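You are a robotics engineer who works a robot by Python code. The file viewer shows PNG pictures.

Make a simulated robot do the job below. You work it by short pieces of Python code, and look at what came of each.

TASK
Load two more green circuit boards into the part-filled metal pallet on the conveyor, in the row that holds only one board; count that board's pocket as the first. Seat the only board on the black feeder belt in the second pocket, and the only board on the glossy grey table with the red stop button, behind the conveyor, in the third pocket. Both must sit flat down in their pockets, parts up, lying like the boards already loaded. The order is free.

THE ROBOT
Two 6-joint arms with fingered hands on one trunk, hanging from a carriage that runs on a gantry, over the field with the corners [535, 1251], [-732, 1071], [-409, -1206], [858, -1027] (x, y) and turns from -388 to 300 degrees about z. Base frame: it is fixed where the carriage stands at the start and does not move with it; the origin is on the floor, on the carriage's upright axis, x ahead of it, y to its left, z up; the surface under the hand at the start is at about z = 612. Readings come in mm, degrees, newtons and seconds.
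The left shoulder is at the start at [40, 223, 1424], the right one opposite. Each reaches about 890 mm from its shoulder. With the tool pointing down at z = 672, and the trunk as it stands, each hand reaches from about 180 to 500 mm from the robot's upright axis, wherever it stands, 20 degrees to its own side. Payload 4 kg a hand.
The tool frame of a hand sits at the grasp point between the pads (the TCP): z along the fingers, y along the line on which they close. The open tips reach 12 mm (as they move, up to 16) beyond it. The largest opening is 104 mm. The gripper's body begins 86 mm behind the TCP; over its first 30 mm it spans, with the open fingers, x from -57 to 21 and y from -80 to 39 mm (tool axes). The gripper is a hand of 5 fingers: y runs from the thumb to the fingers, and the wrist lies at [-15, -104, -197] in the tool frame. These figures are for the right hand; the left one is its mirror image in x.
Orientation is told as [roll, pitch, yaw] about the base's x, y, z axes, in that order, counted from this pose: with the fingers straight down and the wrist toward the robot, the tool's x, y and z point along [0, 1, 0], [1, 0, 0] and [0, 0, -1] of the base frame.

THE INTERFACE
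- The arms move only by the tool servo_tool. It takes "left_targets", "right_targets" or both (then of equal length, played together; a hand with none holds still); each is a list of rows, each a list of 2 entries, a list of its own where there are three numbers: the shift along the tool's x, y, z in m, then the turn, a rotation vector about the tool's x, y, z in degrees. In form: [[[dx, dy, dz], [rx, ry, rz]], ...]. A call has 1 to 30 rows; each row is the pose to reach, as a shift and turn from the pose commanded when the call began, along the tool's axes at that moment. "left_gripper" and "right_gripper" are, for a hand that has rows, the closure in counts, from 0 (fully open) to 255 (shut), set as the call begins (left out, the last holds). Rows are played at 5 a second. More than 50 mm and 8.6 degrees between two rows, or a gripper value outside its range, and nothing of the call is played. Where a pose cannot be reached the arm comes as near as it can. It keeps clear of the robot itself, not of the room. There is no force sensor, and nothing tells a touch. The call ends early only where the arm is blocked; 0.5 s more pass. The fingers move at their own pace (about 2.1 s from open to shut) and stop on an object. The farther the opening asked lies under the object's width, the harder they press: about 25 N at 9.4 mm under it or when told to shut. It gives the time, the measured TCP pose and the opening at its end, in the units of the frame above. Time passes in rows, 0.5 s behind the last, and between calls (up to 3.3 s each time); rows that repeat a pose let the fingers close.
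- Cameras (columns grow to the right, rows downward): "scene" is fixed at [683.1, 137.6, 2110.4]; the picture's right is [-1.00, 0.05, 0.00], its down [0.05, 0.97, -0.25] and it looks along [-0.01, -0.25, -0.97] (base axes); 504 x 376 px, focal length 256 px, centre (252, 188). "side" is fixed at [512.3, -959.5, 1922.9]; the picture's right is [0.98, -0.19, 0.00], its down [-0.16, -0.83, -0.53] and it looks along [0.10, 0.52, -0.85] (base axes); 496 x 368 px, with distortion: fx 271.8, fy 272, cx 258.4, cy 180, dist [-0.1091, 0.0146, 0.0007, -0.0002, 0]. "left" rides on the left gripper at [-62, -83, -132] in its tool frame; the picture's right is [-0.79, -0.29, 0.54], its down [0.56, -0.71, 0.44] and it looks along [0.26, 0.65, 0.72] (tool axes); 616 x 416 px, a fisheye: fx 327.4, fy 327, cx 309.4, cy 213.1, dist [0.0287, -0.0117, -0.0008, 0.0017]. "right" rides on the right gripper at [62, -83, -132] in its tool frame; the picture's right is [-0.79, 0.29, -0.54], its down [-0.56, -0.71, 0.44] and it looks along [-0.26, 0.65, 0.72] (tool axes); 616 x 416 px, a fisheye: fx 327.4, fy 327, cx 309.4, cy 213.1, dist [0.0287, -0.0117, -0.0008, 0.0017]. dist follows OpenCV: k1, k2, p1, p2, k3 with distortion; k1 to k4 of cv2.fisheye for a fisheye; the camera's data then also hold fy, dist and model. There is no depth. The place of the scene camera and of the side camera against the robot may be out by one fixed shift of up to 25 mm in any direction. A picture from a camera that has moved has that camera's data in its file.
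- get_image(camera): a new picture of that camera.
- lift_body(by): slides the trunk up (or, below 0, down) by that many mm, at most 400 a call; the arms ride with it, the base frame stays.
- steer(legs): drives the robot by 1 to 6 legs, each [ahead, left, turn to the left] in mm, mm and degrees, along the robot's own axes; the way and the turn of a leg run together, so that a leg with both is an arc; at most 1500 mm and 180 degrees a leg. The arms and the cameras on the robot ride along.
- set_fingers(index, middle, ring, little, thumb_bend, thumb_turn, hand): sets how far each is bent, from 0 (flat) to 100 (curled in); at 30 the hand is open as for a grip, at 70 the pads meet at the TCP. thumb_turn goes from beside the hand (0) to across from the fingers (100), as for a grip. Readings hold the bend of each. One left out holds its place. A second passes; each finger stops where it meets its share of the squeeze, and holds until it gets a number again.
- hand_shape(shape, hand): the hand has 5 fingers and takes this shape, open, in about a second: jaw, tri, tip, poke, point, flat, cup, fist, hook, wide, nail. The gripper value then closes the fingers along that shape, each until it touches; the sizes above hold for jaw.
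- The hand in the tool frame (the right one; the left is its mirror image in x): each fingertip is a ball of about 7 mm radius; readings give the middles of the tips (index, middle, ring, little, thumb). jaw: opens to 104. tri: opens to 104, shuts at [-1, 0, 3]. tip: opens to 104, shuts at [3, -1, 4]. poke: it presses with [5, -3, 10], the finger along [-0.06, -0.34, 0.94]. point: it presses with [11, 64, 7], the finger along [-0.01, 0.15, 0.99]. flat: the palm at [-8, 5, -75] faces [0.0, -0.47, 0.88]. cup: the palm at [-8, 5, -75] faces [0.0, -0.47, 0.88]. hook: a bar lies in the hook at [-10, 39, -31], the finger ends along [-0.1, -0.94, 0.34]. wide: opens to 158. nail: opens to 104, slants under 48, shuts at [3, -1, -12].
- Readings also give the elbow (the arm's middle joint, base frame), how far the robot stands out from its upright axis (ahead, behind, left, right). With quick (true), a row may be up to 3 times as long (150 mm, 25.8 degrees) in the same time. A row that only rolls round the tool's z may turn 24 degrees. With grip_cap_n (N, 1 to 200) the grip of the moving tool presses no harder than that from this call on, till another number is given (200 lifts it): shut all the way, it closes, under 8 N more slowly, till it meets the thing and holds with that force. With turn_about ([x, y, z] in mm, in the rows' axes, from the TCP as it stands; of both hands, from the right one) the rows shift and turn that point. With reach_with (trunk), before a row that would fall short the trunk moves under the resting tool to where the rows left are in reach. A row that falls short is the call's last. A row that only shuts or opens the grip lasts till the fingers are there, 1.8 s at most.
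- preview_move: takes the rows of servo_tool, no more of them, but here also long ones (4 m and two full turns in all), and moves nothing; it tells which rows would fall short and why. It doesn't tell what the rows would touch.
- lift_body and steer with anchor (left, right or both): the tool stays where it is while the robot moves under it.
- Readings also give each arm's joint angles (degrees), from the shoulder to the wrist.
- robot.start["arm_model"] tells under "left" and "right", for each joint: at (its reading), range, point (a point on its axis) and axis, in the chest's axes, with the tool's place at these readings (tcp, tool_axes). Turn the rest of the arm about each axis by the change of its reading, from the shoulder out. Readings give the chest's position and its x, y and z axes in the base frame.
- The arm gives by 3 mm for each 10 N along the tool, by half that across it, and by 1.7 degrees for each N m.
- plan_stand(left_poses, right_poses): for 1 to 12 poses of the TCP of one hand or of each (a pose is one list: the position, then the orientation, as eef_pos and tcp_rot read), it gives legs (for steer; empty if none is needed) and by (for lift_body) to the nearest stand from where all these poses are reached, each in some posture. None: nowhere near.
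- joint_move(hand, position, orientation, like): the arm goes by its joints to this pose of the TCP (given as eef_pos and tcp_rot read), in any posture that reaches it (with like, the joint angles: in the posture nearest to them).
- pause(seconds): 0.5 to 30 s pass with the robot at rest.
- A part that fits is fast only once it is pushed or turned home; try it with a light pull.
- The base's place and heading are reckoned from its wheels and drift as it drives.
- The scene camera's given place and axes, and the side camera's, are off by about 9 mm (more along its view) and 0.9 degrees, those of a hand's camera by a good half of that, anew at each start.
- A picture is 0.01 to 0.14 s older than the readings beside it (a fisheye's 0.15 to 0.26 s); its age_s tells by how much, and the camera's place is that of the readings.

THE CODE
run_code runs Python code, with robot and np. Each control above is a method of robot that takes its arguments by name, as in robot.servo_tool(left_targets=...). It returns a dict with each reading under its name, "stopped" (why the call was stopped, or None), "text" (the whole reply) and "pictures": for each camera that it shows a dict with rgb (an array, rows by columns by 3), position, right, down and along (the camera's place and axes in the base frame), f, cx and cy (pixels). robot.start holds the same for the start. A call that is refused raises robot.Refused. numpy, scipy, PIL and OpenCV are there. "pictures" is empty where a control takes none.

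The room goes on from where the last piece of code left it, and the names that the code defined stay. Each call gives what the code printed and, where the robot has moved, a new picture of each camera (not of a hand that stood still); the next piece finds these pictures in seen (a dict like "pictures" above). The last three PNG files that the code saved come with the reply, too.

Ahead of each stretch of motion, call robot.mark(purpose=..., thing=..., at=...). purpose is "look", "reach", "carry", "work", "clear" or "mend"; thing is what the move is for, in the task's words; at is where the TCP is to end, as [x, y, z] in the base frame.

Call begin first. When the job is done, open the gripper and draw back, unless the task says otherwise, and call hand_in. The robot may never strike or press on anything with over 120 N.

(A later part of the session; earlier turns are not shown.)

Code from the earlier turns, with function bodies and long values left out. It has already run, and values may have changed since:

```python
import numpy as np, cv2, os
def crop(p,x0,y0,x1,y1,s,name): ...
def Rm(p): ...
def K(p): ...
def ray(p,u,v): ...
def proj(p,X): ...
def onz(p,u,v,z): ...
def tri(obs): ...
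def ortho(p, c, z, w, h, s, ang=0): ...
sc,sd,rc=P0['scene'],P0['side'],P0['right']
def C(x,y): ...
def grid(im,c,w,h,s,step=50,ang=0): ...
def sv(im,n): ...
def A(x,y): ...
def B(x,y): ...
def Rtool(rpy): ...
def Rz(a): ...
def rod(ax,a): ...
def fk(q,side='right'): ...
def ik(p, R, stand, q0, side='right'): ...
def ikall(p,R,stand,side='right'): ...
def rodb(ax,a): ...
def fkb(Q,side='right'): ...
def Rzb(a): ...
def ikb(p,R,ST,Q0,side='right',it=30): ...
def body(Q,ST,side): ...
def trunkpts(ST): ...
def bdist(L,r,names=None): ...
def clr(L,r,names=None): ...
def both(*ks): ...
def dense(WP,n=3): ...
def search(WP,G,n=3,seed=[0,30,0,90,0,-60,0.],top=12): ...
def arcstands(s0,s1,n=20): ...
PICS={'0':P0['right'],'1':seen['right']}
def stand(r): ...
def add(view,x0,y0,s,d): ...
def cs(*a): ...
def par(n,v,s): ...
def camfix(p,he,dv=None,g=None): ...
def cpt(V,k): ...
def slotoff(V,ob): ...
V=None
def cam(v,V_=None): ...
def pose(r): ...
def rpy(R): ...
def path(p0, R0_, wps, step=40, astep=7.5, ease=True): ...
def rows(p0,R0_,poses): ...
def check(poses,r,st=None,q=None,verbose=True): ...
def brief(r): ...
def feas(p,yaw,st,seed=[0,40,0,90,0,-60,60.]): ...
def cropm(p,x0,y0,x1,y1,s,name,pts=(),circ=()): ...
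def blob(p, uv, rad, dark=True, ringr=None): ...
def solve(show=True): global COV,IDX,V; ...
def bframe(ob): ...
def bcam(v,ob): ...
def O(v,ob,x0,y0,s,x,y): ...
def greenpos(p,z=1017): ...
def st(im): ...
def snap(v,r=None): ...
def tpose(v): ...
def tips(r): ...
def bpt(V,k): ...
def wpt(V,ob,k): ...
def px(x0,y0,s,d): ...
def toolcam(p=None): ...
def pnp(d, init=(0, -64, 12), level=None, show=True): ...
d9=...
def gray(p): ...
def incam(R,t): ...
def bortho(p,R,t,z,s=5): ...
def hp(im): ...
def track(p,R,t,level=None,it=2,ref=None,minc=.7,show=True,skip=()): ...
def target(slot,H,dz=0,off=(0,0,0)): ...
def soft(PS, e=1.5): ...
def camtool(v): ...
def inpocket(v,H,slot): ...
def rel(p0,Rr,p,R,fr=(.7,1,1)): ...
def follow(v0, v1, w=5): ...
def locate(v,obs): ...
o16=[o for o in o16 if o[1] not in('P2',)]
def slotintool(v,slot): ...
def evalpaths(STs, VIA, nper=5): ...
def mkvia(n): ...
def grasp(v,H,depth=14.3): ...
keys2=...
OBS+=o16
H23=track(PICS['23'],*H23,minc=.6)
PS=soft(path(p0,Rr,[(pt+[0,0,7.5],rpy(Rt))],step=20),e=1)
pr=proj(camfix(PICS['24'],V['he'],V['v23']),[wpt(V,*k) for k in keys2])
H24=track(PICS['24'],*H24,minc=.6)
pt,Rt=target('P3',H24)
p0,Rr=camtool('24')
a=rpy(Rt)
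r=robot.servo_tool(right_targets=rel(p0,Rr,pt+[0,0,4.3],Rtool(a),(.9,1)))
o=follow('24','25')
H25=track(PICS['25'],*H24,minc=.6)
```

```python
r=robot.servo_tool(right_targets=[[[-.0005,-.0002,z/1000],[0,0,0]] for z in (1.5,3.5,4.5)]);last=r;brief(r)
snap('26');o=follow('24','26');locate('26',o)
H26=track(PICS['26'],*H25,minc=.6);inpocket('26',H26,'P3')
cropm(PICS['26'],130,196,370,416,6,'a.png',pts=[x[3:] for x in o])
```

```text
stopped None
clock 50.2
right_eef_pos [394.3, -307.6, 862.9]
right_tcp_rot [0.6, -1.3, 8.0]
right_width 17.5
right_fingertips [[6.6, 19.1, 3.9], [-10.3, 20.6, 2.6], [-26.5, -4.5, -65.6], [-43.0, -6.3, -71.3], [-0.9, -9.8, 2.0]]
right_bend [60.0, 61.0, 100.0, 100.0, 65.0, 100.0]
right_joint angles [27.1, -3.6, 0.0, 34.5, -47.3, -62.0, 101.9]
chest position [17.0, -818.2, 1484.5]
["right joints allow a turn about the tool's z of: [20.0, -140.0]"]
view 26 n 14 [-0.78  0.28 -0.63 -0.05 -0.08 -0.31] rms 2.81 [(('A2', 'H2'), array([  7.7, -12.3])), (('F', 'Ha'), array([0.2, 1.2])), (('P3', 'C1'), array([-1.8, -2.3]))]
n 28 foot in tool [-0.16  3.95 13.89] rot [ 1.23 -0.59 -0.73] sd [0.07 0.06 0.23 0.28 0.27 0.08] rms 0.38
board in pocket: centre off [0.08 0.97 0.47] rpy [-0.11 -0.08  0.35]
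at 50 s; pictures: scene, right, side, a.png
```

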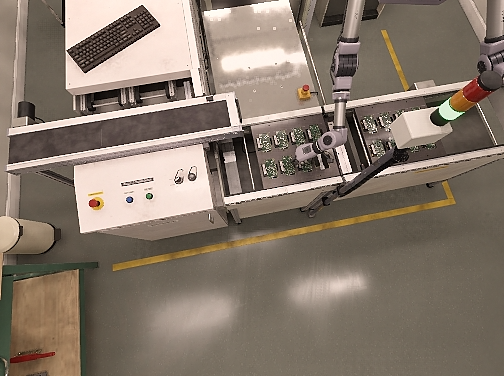

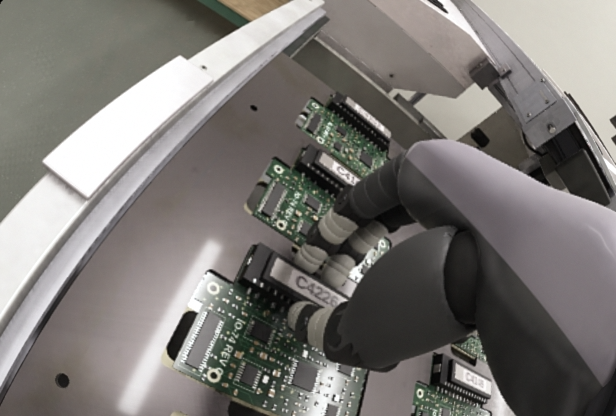

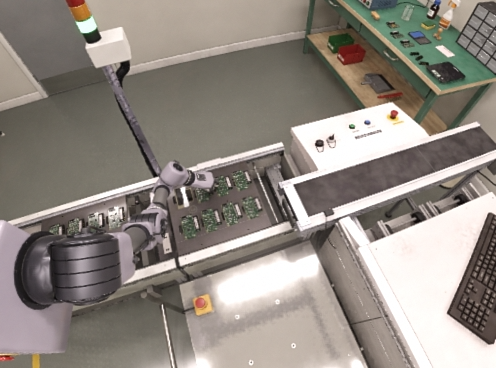

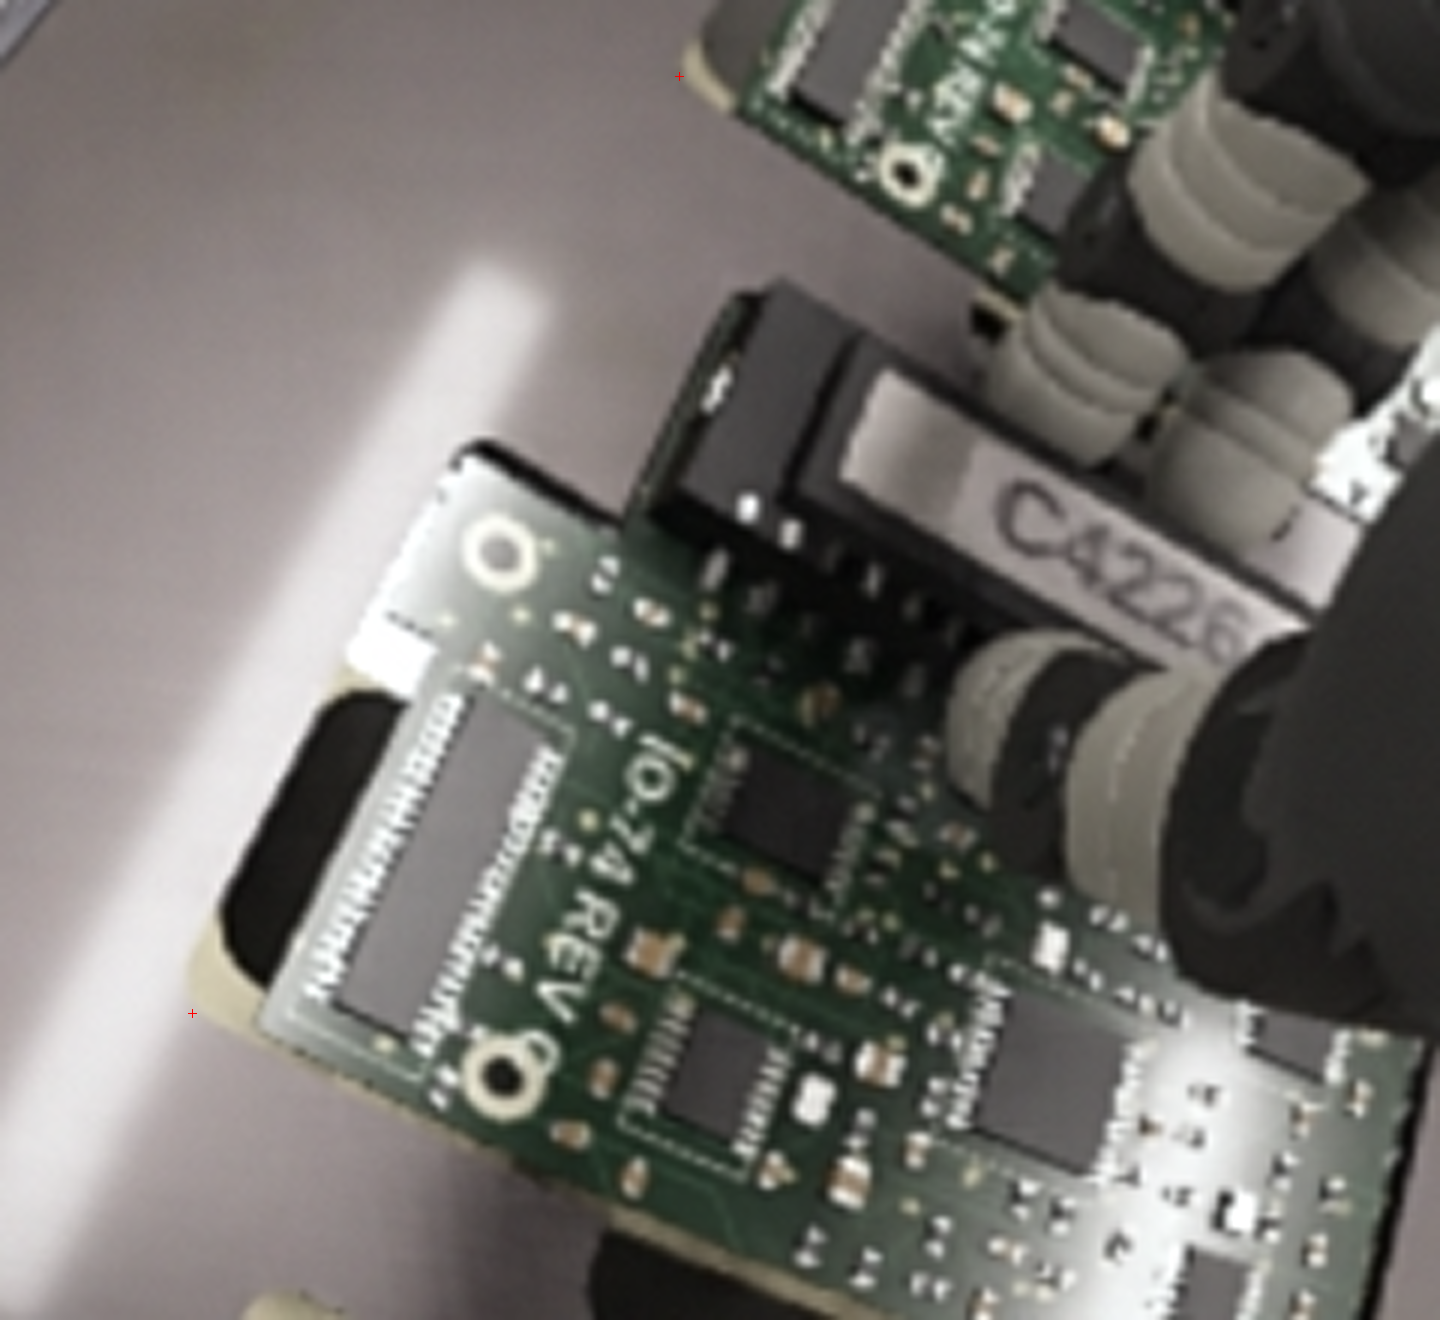

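```python
robot.mark(purpose='clear',thing='table board in the third pocket',at=[385,-350,945])
rw=[[[-.0003,0,.0005],[0,0,0]],[[-.0003,.001,0],[0,0,0]],[[0,.002,-.003],[0,0,0]],[[0,.002,-.015],[0,0,0]],[[-.006,0,-.038],[0,0,0]],[[-.022,-.005,-.062],[0,0,0]],[[-.038,-.011,-.078],[0,0,0]],[[-.044,-.014,-.083],[0,0,0]]]
pv=robot.preview_move(right_targets=rw)['text'];print(pv)
if pv.startswith('every'):
    r=robot.servo_tool(right_targets=rw,right_gripper=168);last=r;brief(r)
    snap('27');keys3=keys2+[('A3',k) for k in ('H1','H2','H3','H4','L1','L2','L3','L4')];V['A3']=np.zeros(3)
    cropm(PICS['27'],70,90,370,400,4.5,'a.png',pts=proj(camfix(PICS['27'],V['he']),[wpt(V,*k) for k in keys3]))
```

```text
every row is in reach
right fingertips at the last pose, as now bent (base frame): [[404.0, -344.0, 940.0], [407.0, -360.0, 941.0], [384.0, -381.0, 1010.0], [384.0, -397.0, 1014.0], [376.0, -356.0, 942.0]]
stopped None
clock 53.1
right_eef_pos [385.5, -353.3, 942.6]
right_tcp_rot [0.4, -1.1, 7.9]
right_width 36.9
right_fingertips [[8.0, 24.6, 4.0], [-10.0, 25.0, 3.5], [-26.0, -7.2, -56.1], [-42.2, -9.6, -62.0], [-0.1, -26.4, 2.8]]
right_bend [57.0, 57.0, 95.0, 96.0, 55.0, 100.0]
right_joint angles [13.1, -5.9, 0.0, 71.7, -43.8, -78.7, 84.5]
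chest position [16.9, -818.3, 1484.4]
["right joints allow a turn about the tool's z of: [90.0, -210.0]"]
at 53 s; pictures: scene, right, side, a.png
```

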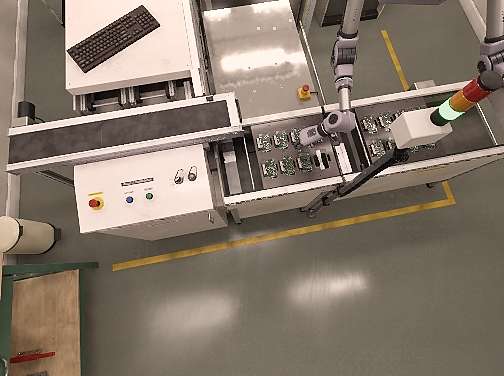

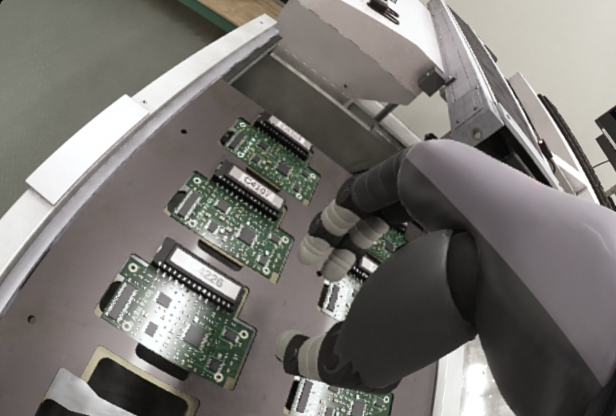

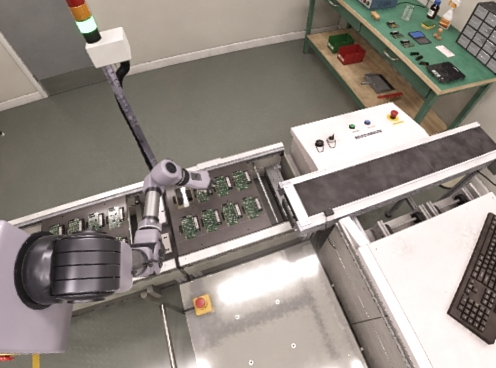

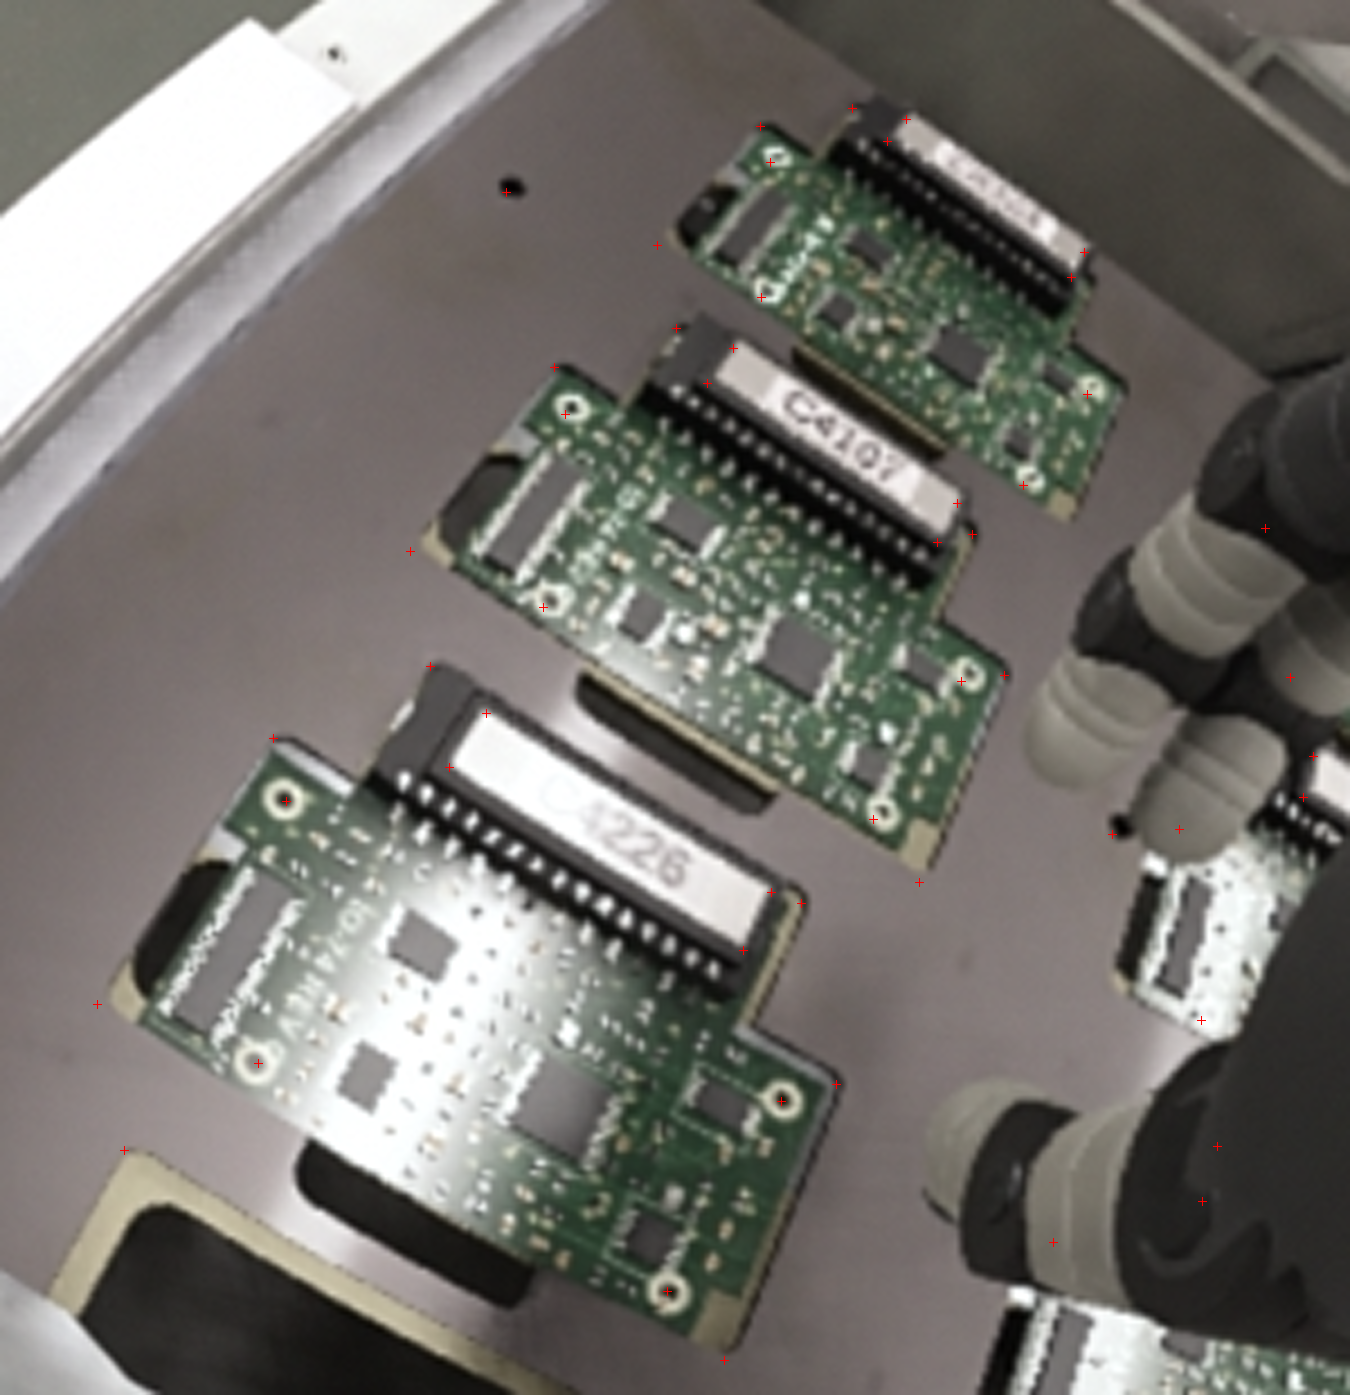

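```python
def P27(ob,d): return [('27',ob,k,70+(x+.5)/4.5-.5,90+(y+.5)/4.5-.5) for k,(x,y) in d.items()]
o27=P27('F',dict(Hb=(512,187),Hc=(1120,826)))+P27('A1',dict(H2=(777,157),H1=(767,290),H4=(1092,388),H3=(1031,477)))+P27('A2',dict(H2=(571,407),H1=(550,600),H4=(969,674),H3=(882,812),L1=(715,375),L2=(739,341),L3=(945,535),L4=(964,495)))
b=blob(PICS['27'],(31,319),3);print(b);o27.append(('27','F','Ha',b[0],b[1]))
o27+=P27('P3',dict(C1=(104,1000),C2=(280,732),C4=(809,894),C5=(846,1079),C6=(733,1356)))+P27('P4',dict(C3=(131,1145)))
def ref(o):
    if o[2][0]=='H' and o[1]!='F':
        b=blob(PICS['27'],o[3:],1.3)
        if b and b[2]<-4 and np.hypot(b[0]-o[3],b[1]-o[4])<1: return o[:3]+(b[0],b[1])
    return o
o27=[ref(o) for o in o27];locate('27',o27)
d27={o[2]:o[3:] for o in map(ref,P27('A3',dict(H2=(284,799),H4=(782,1099),H3=(668,1293),L1=(447,765),L2=(483,708),L3=(745,947),L4=(771,889))))}
H27=pnp(d27,init=(40,-50,95));Rb,tb=inpocket('27',H27,'P3')
for k in ('O1','O3','O4','H4'): print(k,(Rb@bpt(V,k)+tb).round(2),bpt(V,k).round(2))
H=pnp({o[2]:o[3:] for o in o27 if o[1]=='A2'},init=(40,40,95));inpocket('27',H,'P2')
H=track(PICS['27'],*H27,minc=.55);inpocket('27',H,'P3')
ims=[]
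for sl in ('P3','P2','A1'):
    R,t=slotintool('27',sl);ims.append(grid(bortho(PICS['27'],R,t,-1.27)[0],(38,0),90,120,5,10))
sv(np.hstack(ims),'a.png')
cropm(PICS['27'],85,270,255,400,9,'b.png')
```

```text
(np.float64(29.8125), np.float64(317.4375), np.float32(-22.699154))
view 27 n 21 [-1.45 -0.45 -2.17  0.19 -0.1  -0.05] rms 0.34 [(('F', 'Ha'), array([1.1, 1.4]))]
connector foot in tool [44.2 15.7 94.8] rot [ 1.4 -0.  -0.5] sd [0.3 0.3 1.  1.1 1.  0.4] rms 0.1505
board in pocket: centre off [-1.49  0.74 -0.05] rpy [0.46 0.24 0.39]
O1 [47.5 53.1 -1. ] [49.4 52.2 -1.3]
O3 [-0.5 47.6 -0.8] [ 1.3 47.1 -1.3]
O4 [ -0.  -47.2  -1.6] [  1.2 -47.8  -1.3]
H4 [ 42.5 -45.6  -1.8] [ 43.6 -46.4  -1.3]
connector foot in tool [ 43.7 110.3  96.7] rot [ 1.2 -0.4 -0.6] sd [0.3 0.5 1.  0.7 0.6 0.3] rms 0.12249999999999998
board in pocket: centre off [ 0.6   0.04 -0.12] rpy [ 0.1  -0.04  0.49]
n 20 foot in tool [44.26 16.18 95.22] rot [ 0.02 -1.04 -0.28] sd [0.1  0.15 0.88 1.05 0.64 0.17] rms 0.41
board in pocket: centre off [-1.06  0.94 -1.15] rpy [-0.57 -1.18  0.15]
at 53 s; pictures: a.png, b.png
```

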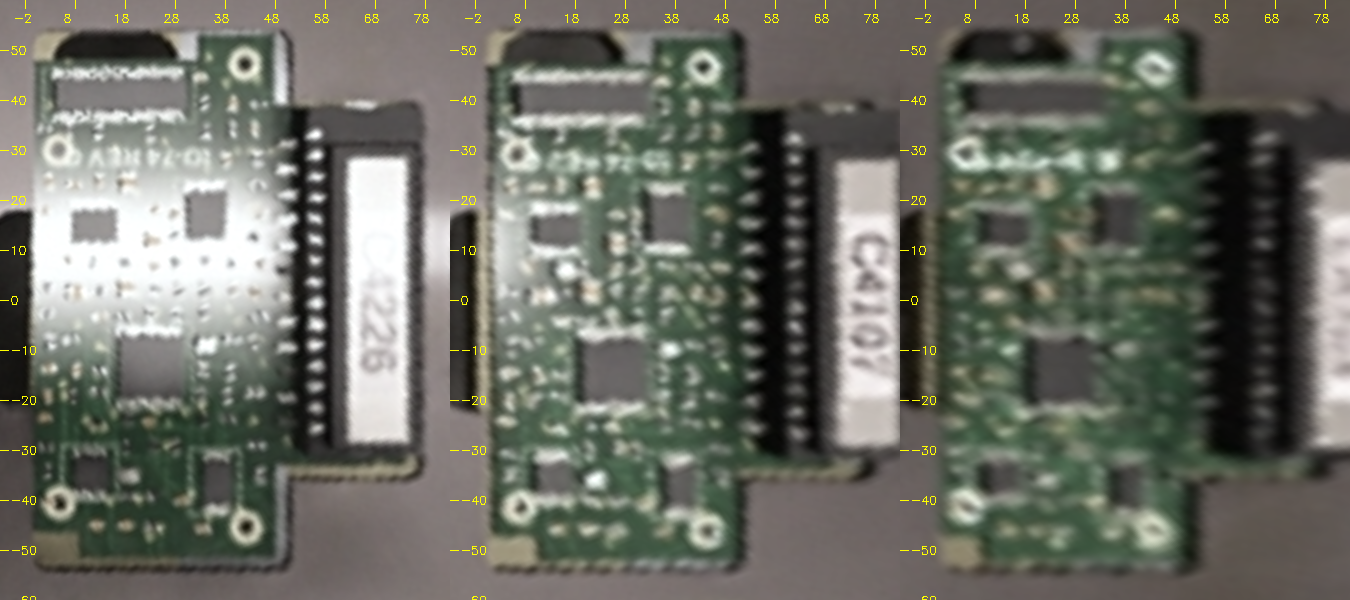

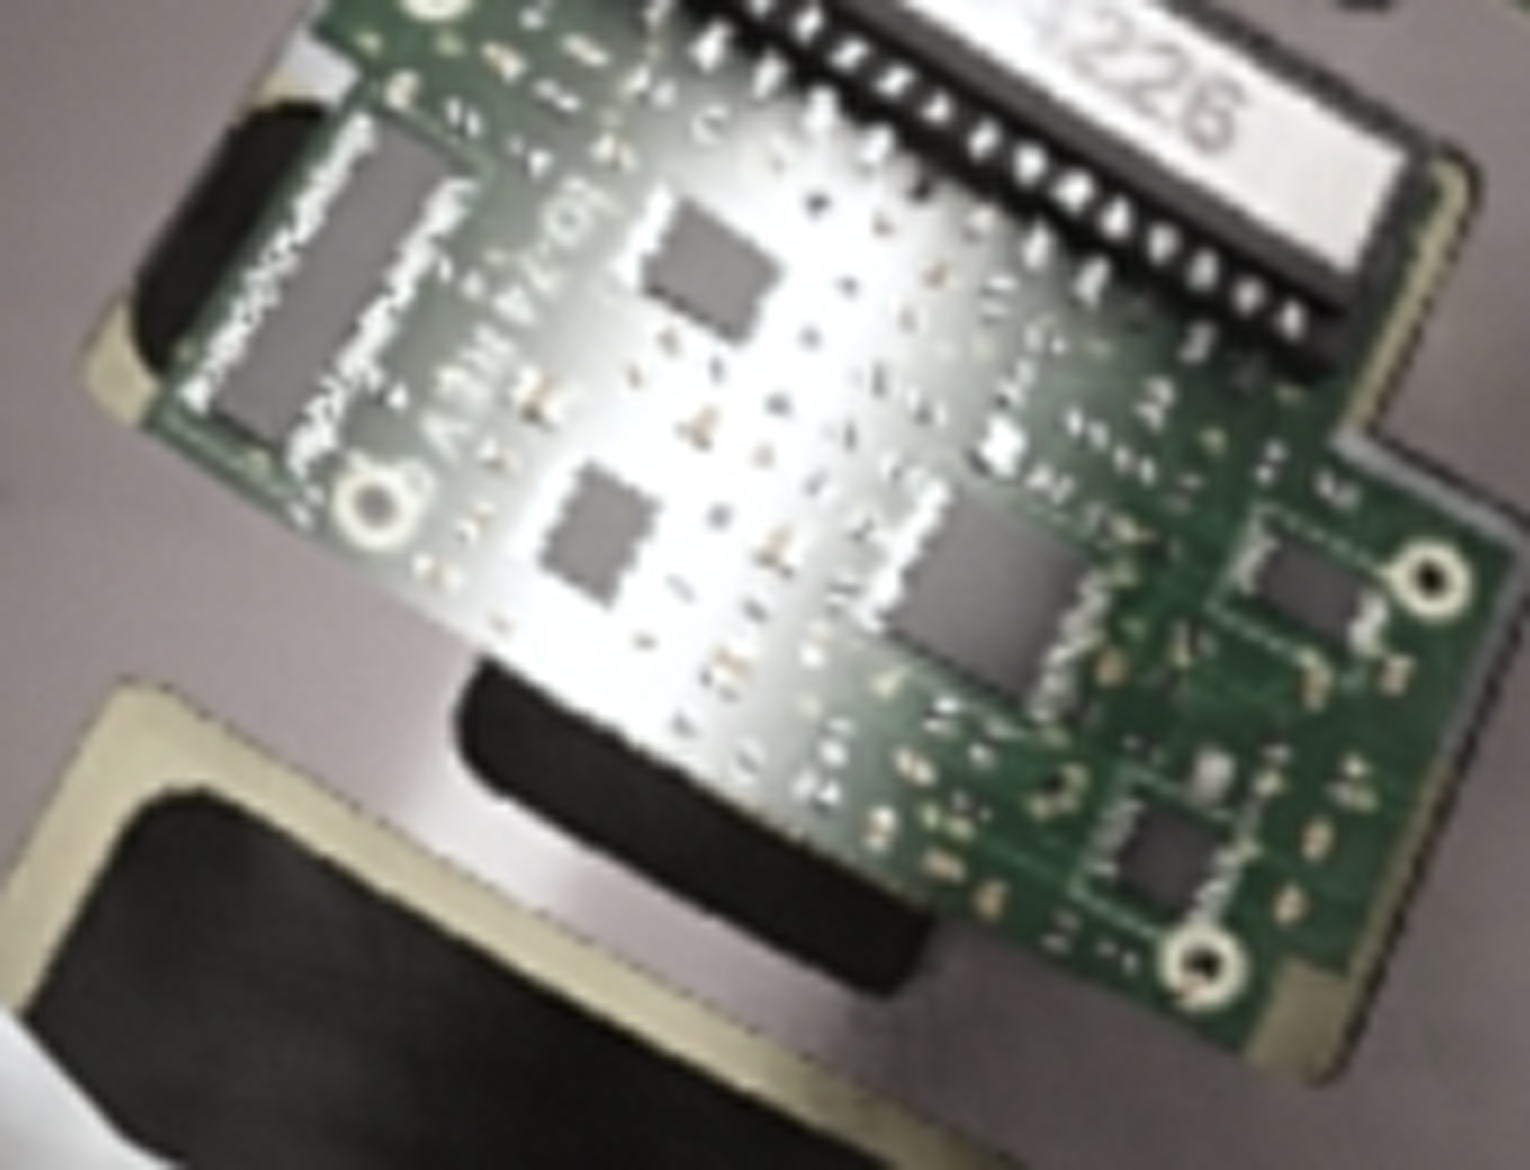

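```python
p0,Rr=tpose('27')
robot.mark(purpose='clear',thing='pallet',at=[405,-430,1000])
PS=path(p0,Rr,[([405,-430,1000],30)],step=25,astep=5)
pv=robot.preview_move(right_targets=rows(p0,Rr,PS))['text'];print(pv)
if pv.startswith('every'):
    r=robot.servo_tool(right_targets=rows(p0,Rr,PS),right_gripper=0);last=r;brief(r)
    snap('28');cropm(PICS['28'],0,40,400,416,3.5,'a.png')
    s8=robot.get_image(camera='scene')['pictures']['scene'];d8_=robot.get_image(camera='side')['pictures']['side']
    sv(np.vstack([np.hstack([cropm(p,150,60,400,220,3,None) for p in (sc,s8)]),np.hstack([cropm(p,150,110,400,330,3,None) for p in (sd,d8_)])]),'b.png')
```

```text
every row is in reach
right fingertips at the last pose, as now bent (base frame): [[422.0, -411.0, 995.0], [431.0, -426.0, 995.0], [411.0, -456.0, 1055.0], [416.0, -472.0, 1061.0], [382.0, -443.0, 996.0]]
stopped None
clock 54.8
right_eef_pos [403.4, -427.6, 999.5]
right_tcp_rot [0.2, -0.3, 30.0]
right_width 97.8
right_fingertips [[11.2, 57.7, 4.2], [-10.4, 59.2, 4.0], [-26.0, -7.2, -56.1], [-42.2, -9.6, -62.0], [-0.5, -58.5, 1.7]]
right_bend [31.0, 30.0, 95.0, 96.0, 34.0, 98.0]
right_joint angles [-3.8, -0.9, 0.0, 104.6, -31.0, -78.7, 54.9]
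chest position [16.9, -818.2, 1484.4]
["right joints allow a turn about the tool's z of: [70.0, -160.0]"]
at 56 s; pictures: scene, right, side, a.png, b.png
```

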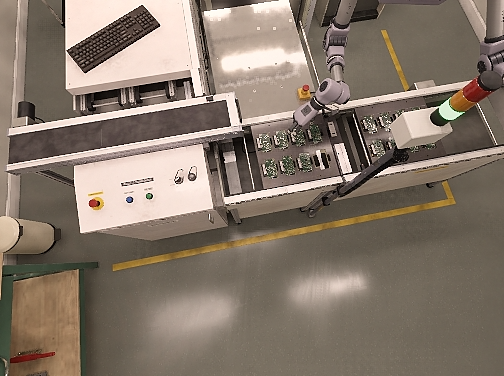

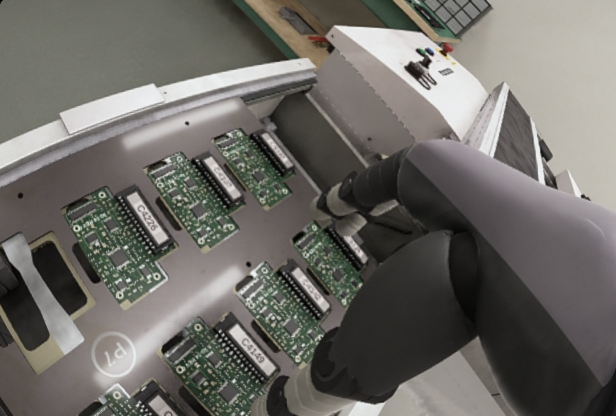

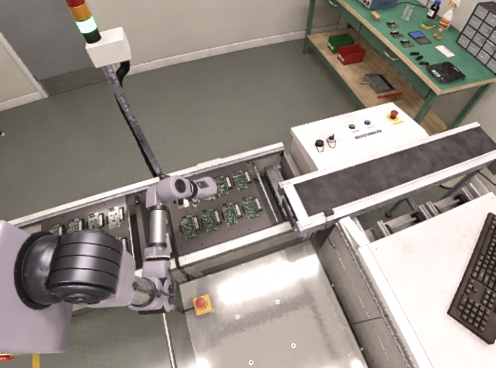

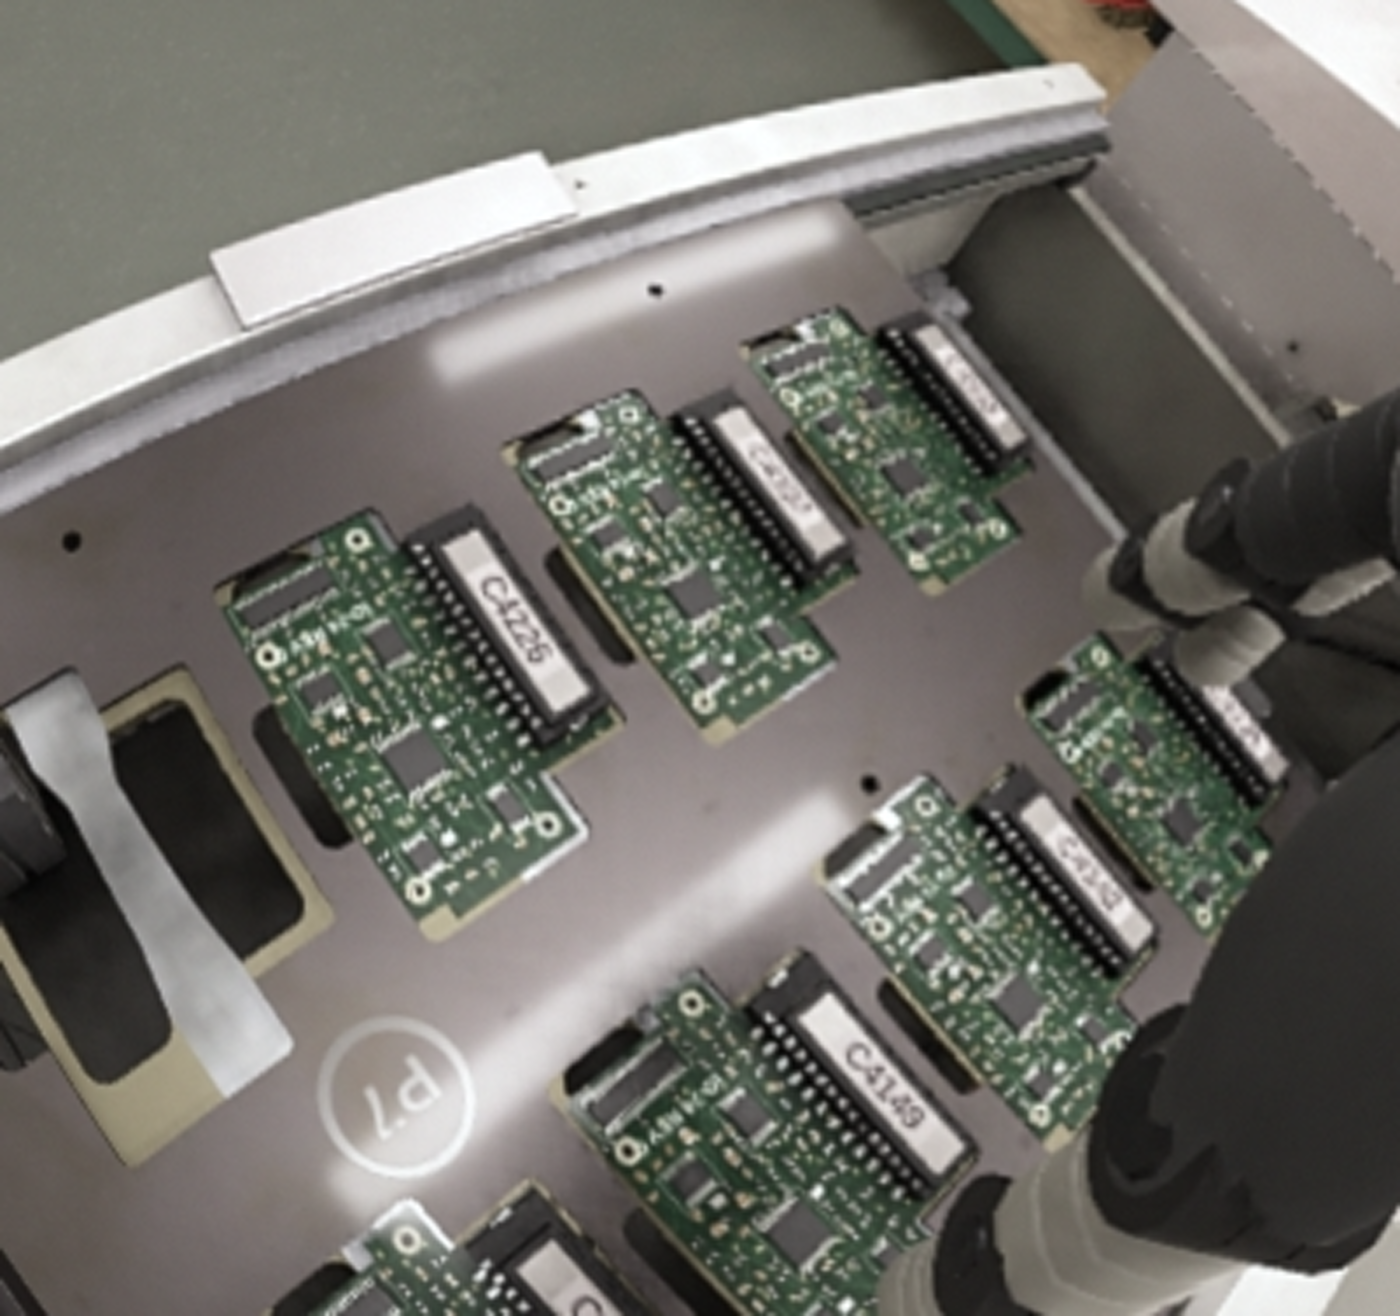

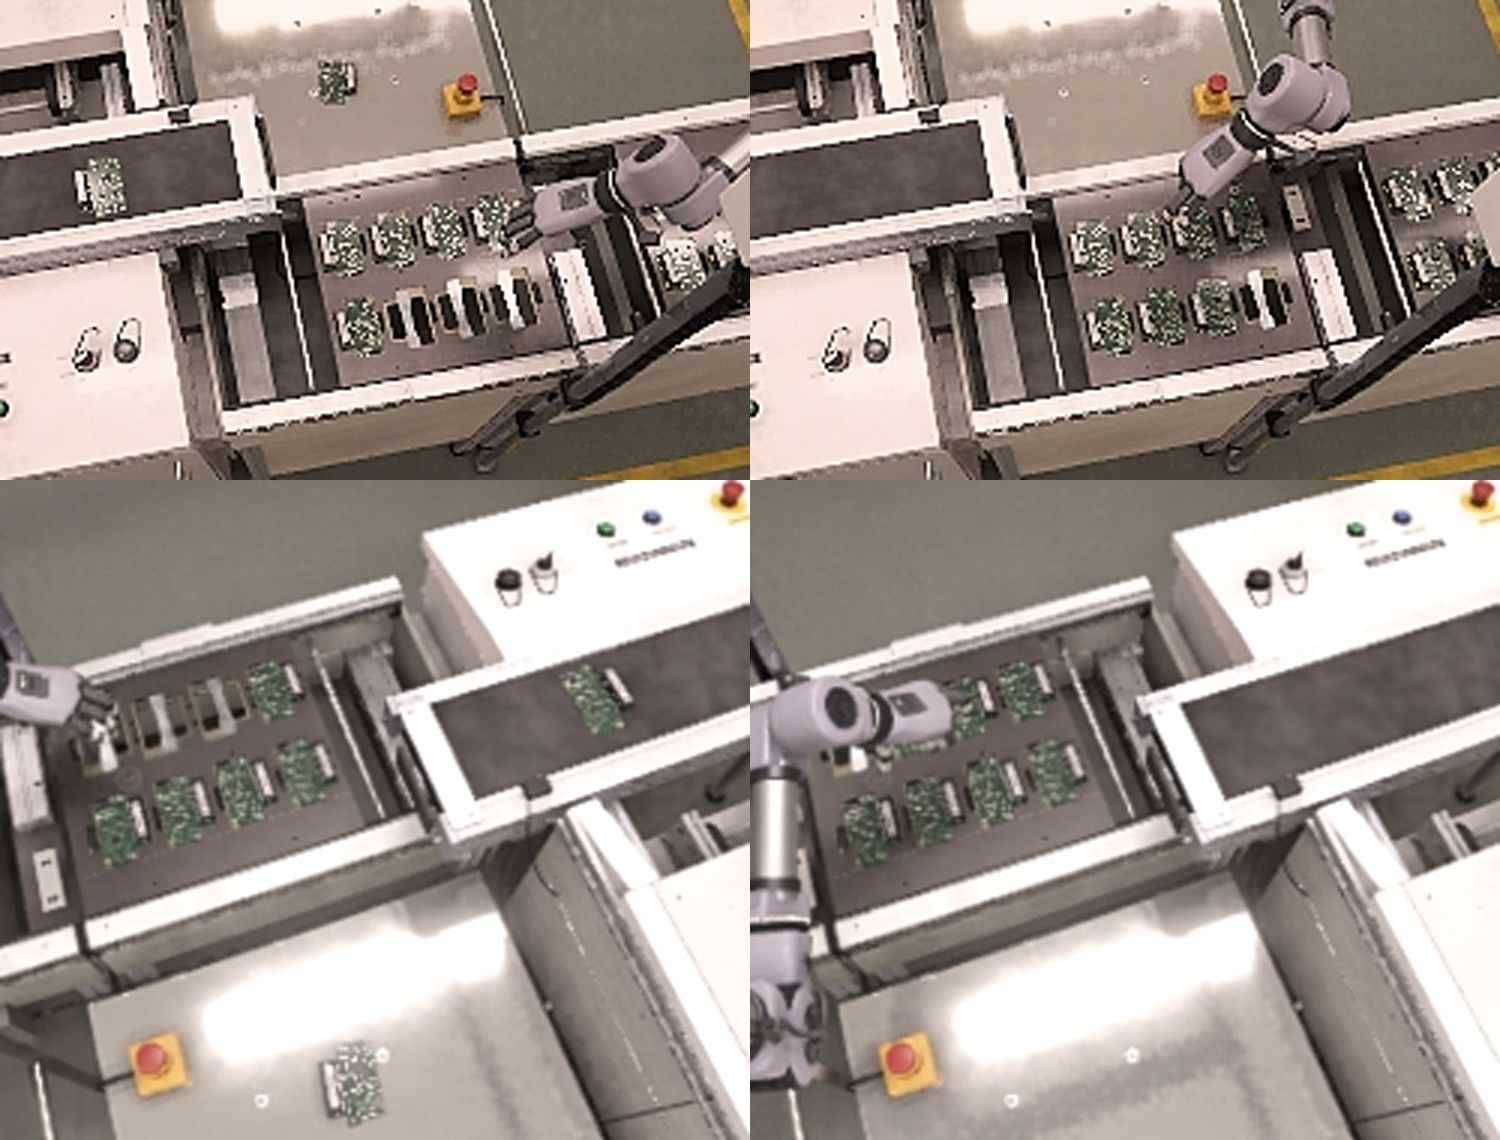

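```python
def Q28(ob,d):
    out=[]
    for k,(x,y) in d.items():
        u=((x+.5)/3.5-.5,40+(y+.5)/3.5-.5);b=blob(PICS['28'],u,2.2 if ob=='F' else 1.1)
        if b and b[2]<-4 and np.hypot(b[0]-u[0],b[1]-u[1])<.8: u=b[:2]
        out.append(('28',ob,k,u[0],u[1]))
    return out
o28=Q28('F',dict(Ha=(71,541),Hb=(656,290),Hc=(869,784)))+Q28('B3',dict(H1=(627,1150),H2=(691,1003)))+Q28('B2',dict(H2=(925,806),H3=(1040,1113)))+Q28('B4',dict(H2=(406,1240)))+Q28('A1',dict(H4=(996,528),H3=(919,560)))
locate('28',o28)
n28=Q28('A3',dict(H1=(268,655),H2=(357,539),H3=(420,890),H4=(547,824)))+Q28('A2',dict(H1=(561,505),H2=(629,414),H3=(703,701),H4=(808,652)))
n27={('A3',k):v for k,v in d27.items()};n27[('A3','H1')]=(70+256.5/4.5-.5,90+1064.5/4.5-.5);n27.update({(o[1],o[2]):o[3:] for o in o27})
for o in n28:
    X,e=tri([(cam('28'),)+o[3:],(cam('27'),)+tuple(n27[o[1],o[2]])]);print(o[1:3],'height vs pallet top %.1f (loaded boards %.1f)'%(X[2]-V['pal'][2],V['hz'][0]),e)
```

```text
view 28 n 10 [-0.69 -0.15  0.4  -0.03 -0.02 -0.01] rms 0.22 []
('A3', 'H1') height vs pallet top -0.2 (loaded boards -1.3) [array([-0.1,  0.1]), array([ 0.1, -0.2])]
('A3', 'H2') height vs pallet top -0.8 (loaded boards -1.3) [array([-0.1,  0. ]), array([ 0.1, -0.1])]
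('A3', 'H3') height vs pallet top -1.1 (loaded boards -1.3) [array([-0., -0.]), array([-0.,  0.])]
('A3', 'H4') height vs pallet top -1.3 (loaded boards -1.3) [array([-0., -0.]), array([-0.,  0.])]
('A2', 'H1') height vs pallet top -1.3 (loaded boards -1.3) [array([-0.1,  0.1]), array([ 0.1, -0.2])]
('A2', 'H2') height vs pallet top -1.5 (loaded boards -1.3) [array([-0.,  0.]), array([ 0., -0.])]
('A2', 'H3') height vs pallet top -1.4 (loaded boards -1.3) [array([-0., -0.]), array([-0.,  0.])]
('A2', 'H4') height vs pallet top -1.2 (loaded boards -1.3) [array([-0., -0.]), array([-0.,  0.])]
at 56 s; pictures: none, as the robot has not moved
```

```python
def pcam(v,slot):
    q=cam(v);Rp=Rz(V['pal'][3]);tp=Rp@slotoff(V,slot)+V['pal'][:3];q['position']=Rp.T@(q['position']-tp)
    for k in('right','down','along'): q[k]=Rp.T@q[k]
    return q
def nrm(im):
    g=cv2.cvtColor(im,cv2.COLOR_RGB2GRAY).astype(np.float32);g=cv2.GaussianBlur(g,(0,0),2);return g-cv2.GaussianBlur(g,(0,0),10)
def height(slot,x,y,w=9,va='27',vb='28'):
    zs=np.arange(-5,4.01,.1);sc_=[]
    ca,cb=pcam(va,slot),pcam(vb,slot)
    for z in zs:
        a,b=[nrm(ortho(c,(x,y),z,w+8,w+8,6))[24:-24,24:-24] for c in (ca,cb)];sc_.append(np.corrcoef(a.ravel(),b.ravel())[0,1])
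    i=int(np.argmax(sc_));return zs[i],sc_[i]
print(pcam('27','P3')['position'],pcam('28','P3')['position'])
for nm,(x,y) in dict(H1=(6,29.3),H2=(43.5,46.5),H3=(6,-41.5),H4=(43.5,-46.5),chipL=(9,41),chipM=(18,41),chipR=(27,41),text=(16,29),text2=(32,29),c1=(13,14),c2=(36,17),low=(10,-22),low2=(20,-45)).items():
    a=height('P3',x-1.3,y+.8);b=height('P2',x+.5,y);print('%-6s third %.1f (%.2f)  second %.1f (%.2f)'%(nm,*a,*b))
sv(np.vstack([np.hstack([ortho(pcam(v,sl),(18,38),-1.3,50,44,10) for v in ('27','28','17')]) for sl in ('P3','P2')]),'a.png')
```

```text
[-33.8  23.7 224.4] [-44.1 -86.9 284.2]
H1     third -0.5 (0.92)  second -1.1 (0.87)
H2     third -0.7 (0.95)  second -1.5 (0.89)
H3     third -0.9 (0.95)  second -1.2 (0.95)
H4     third -1.0 (0.96)  second -1.0 (0.93)
chipL  third 1.1 (0.86)  second 0.2 (0.85)
chipM  third 0.5 (0.81)  second 0.1 (0.82)
chipR  third -0.0 (0.80)  second -0.4 (0.84)
text   third -0.6 (0.86)  second -1.2 (0.77)
text2  third -0.2 (0.85)  second -1.4 (0.86)
c1     third -0.2 (0.84)  second -0.3 (0.93)
c2     third -0.6 (0.55)  second -0.7 (0.80)
low    third -0.0 (0.68)  second -1.0 (0.75)
low2   third -0.4 (0.87)  second -0.5 (0.94)
at 56 s; pictures: a.png
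```

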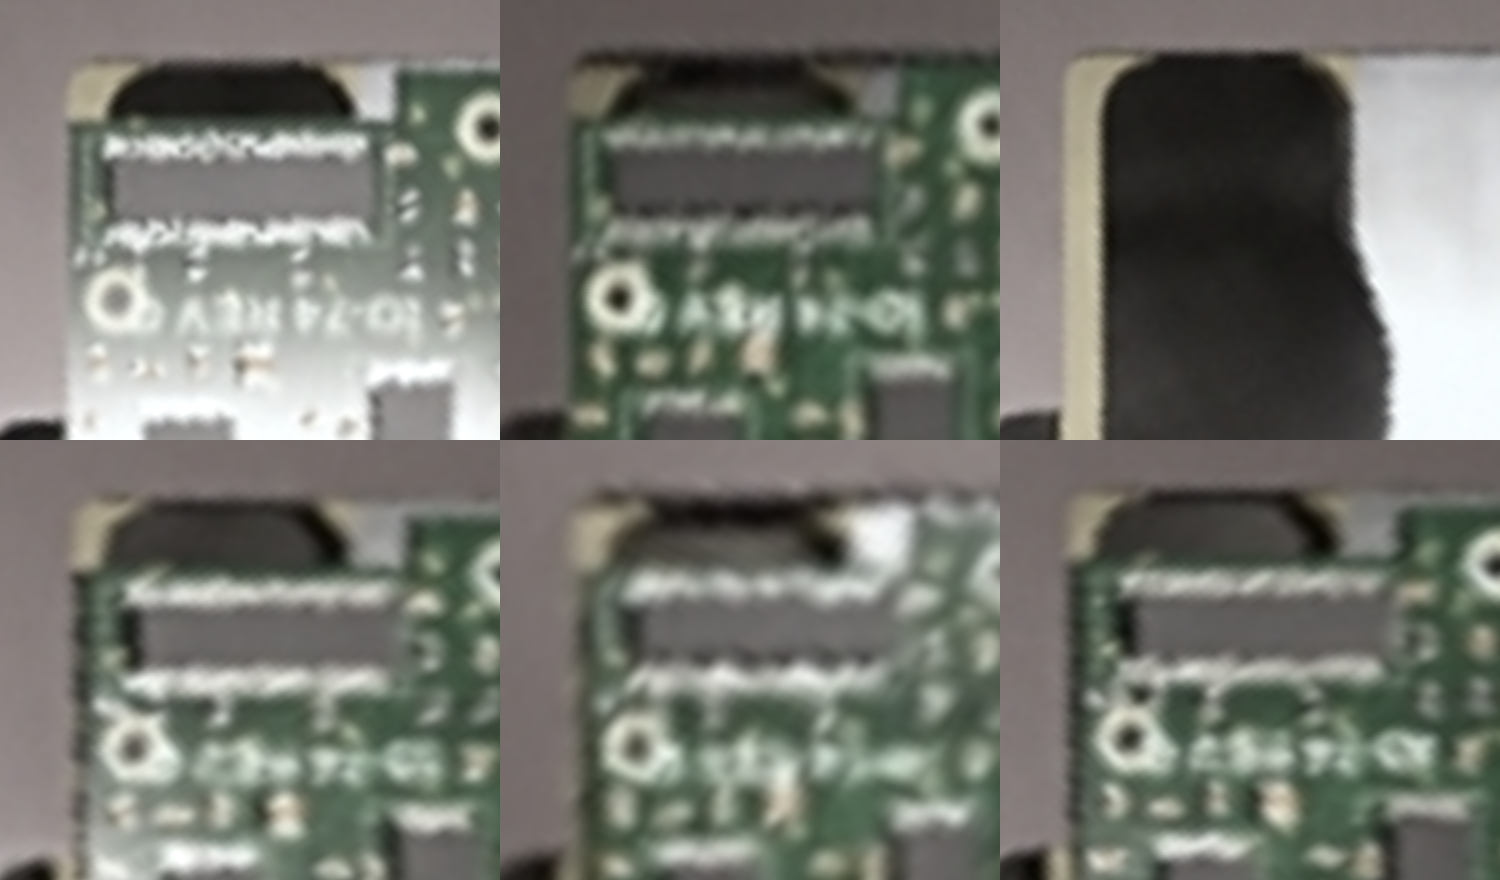

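```python
OBS+= [o for o in o27 if o[2]!='Ha']+o28+[o for o in n28 if o[1]=='A2']
b=blob(PICS['27'],(31,319),3)
par('v27',[0]*6,[3,3,3,.5,.5,.5]);par('v28',[0]*6,[3,3,3,.5,.5,.5])
solve(['v27','v28'])
for nm,(x,y,w) in dict(floor_corner=(3,53,5),notch_top=(-5,19,7),notch_bot=(-5,-21,7),floor_low=(4,-53,6)).items():
    print('%-12s third %.1f (%.2f)  second %.1f (%.2f)'%(nm,*height('P3',x,y,w),*height('P2',x,y,w)))
print('P4 floor corner',height('P4',71,34,8),height('P4',71,-30,8),'hole Ha',height('P2',*V['Ha'],12),'hole Hb',height('P2',*V['Hb'],12))
for nm,(x,y) in dict(H1=(6,29.3),H2=(43.5,46.5),H3=(6,-41.5),H4=(43.5,-46.5),chipL=(9,41),text=(16,29)).items():
    print('%-6s third %.1f (%.2f)  second %.1f (%.2f)'%(nm,*height('P3',x-1.3,y+.8),*height('P2',x+.5,y)))
```

```text
rms 0.28 [(('1', 'B4', 'L4'), array([ 0.4, -1.4])), (('1', 'P4', 'C5'), array([ 0.4, -1.5])), (('16', 'PA1', 'C2'), array([ 1.1, -0.1])), (('2', 'B2', 'L2'), array([-0.1,  1.1]))]
tips [ 0.6 -0.6 -0.3  0.   0.4 -0.4  0.2  0.1 -0.5 -0.3  0.5  0.6 -0.7 -0.1
 -0.9 -0.4]
v27 [-0.73 -0.13 -1.41  0.16  0.07 -0.1 ] +- [1.01 1.14 0.66 0.18 0.16 0.11]
v28 [-0.63 -0.1   0.43 -0.03 -0.02 -0.  ] +- [1.11 1.18 0.7  0.18 0.17 0.12]
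floor_corner third -2.7 (0.92)  second -3.3 (0.91)
notch_top    third 0.4 (0.95)  second 0.1 (0.96)
notch_bot    third -1.7 (0.89)  second 1.0 (0.90)
floor_low    third -3.2 (0.79)  second -3.3 (0.84)
P4 floor corner (np.float64(-2.1000000000000103), np.float64(0.9451543312236826)) (np.float64(-3.2000000000000064), np.float64(0.9710085048247181)) hole Ha (np.float64(-1.4000000000000128), np.float64(0.6724703436881792)) hole Hb (np.float64(-0.40000000000001634), np.float64(0.9624653437572163))
H1     third -1.0 (0.93)  second -1.2 (0.89)
H2     third -1.1 (0.97)  second -1.4 (0.89)
H3     third -0.9 (0.95)  second -1.1 (0.95)
H4     third -0.9 (0.96)  second -0.9 (0.93)
chipL  third 0.3 (0.87)  second -0.2 (0.86)
text   third -1.0 (0.87)  second -1.4 (0.74)
at 56 s; pictures: none, as the robot has not moved
```

Request:
hand_in()

```text
Handed in.
```

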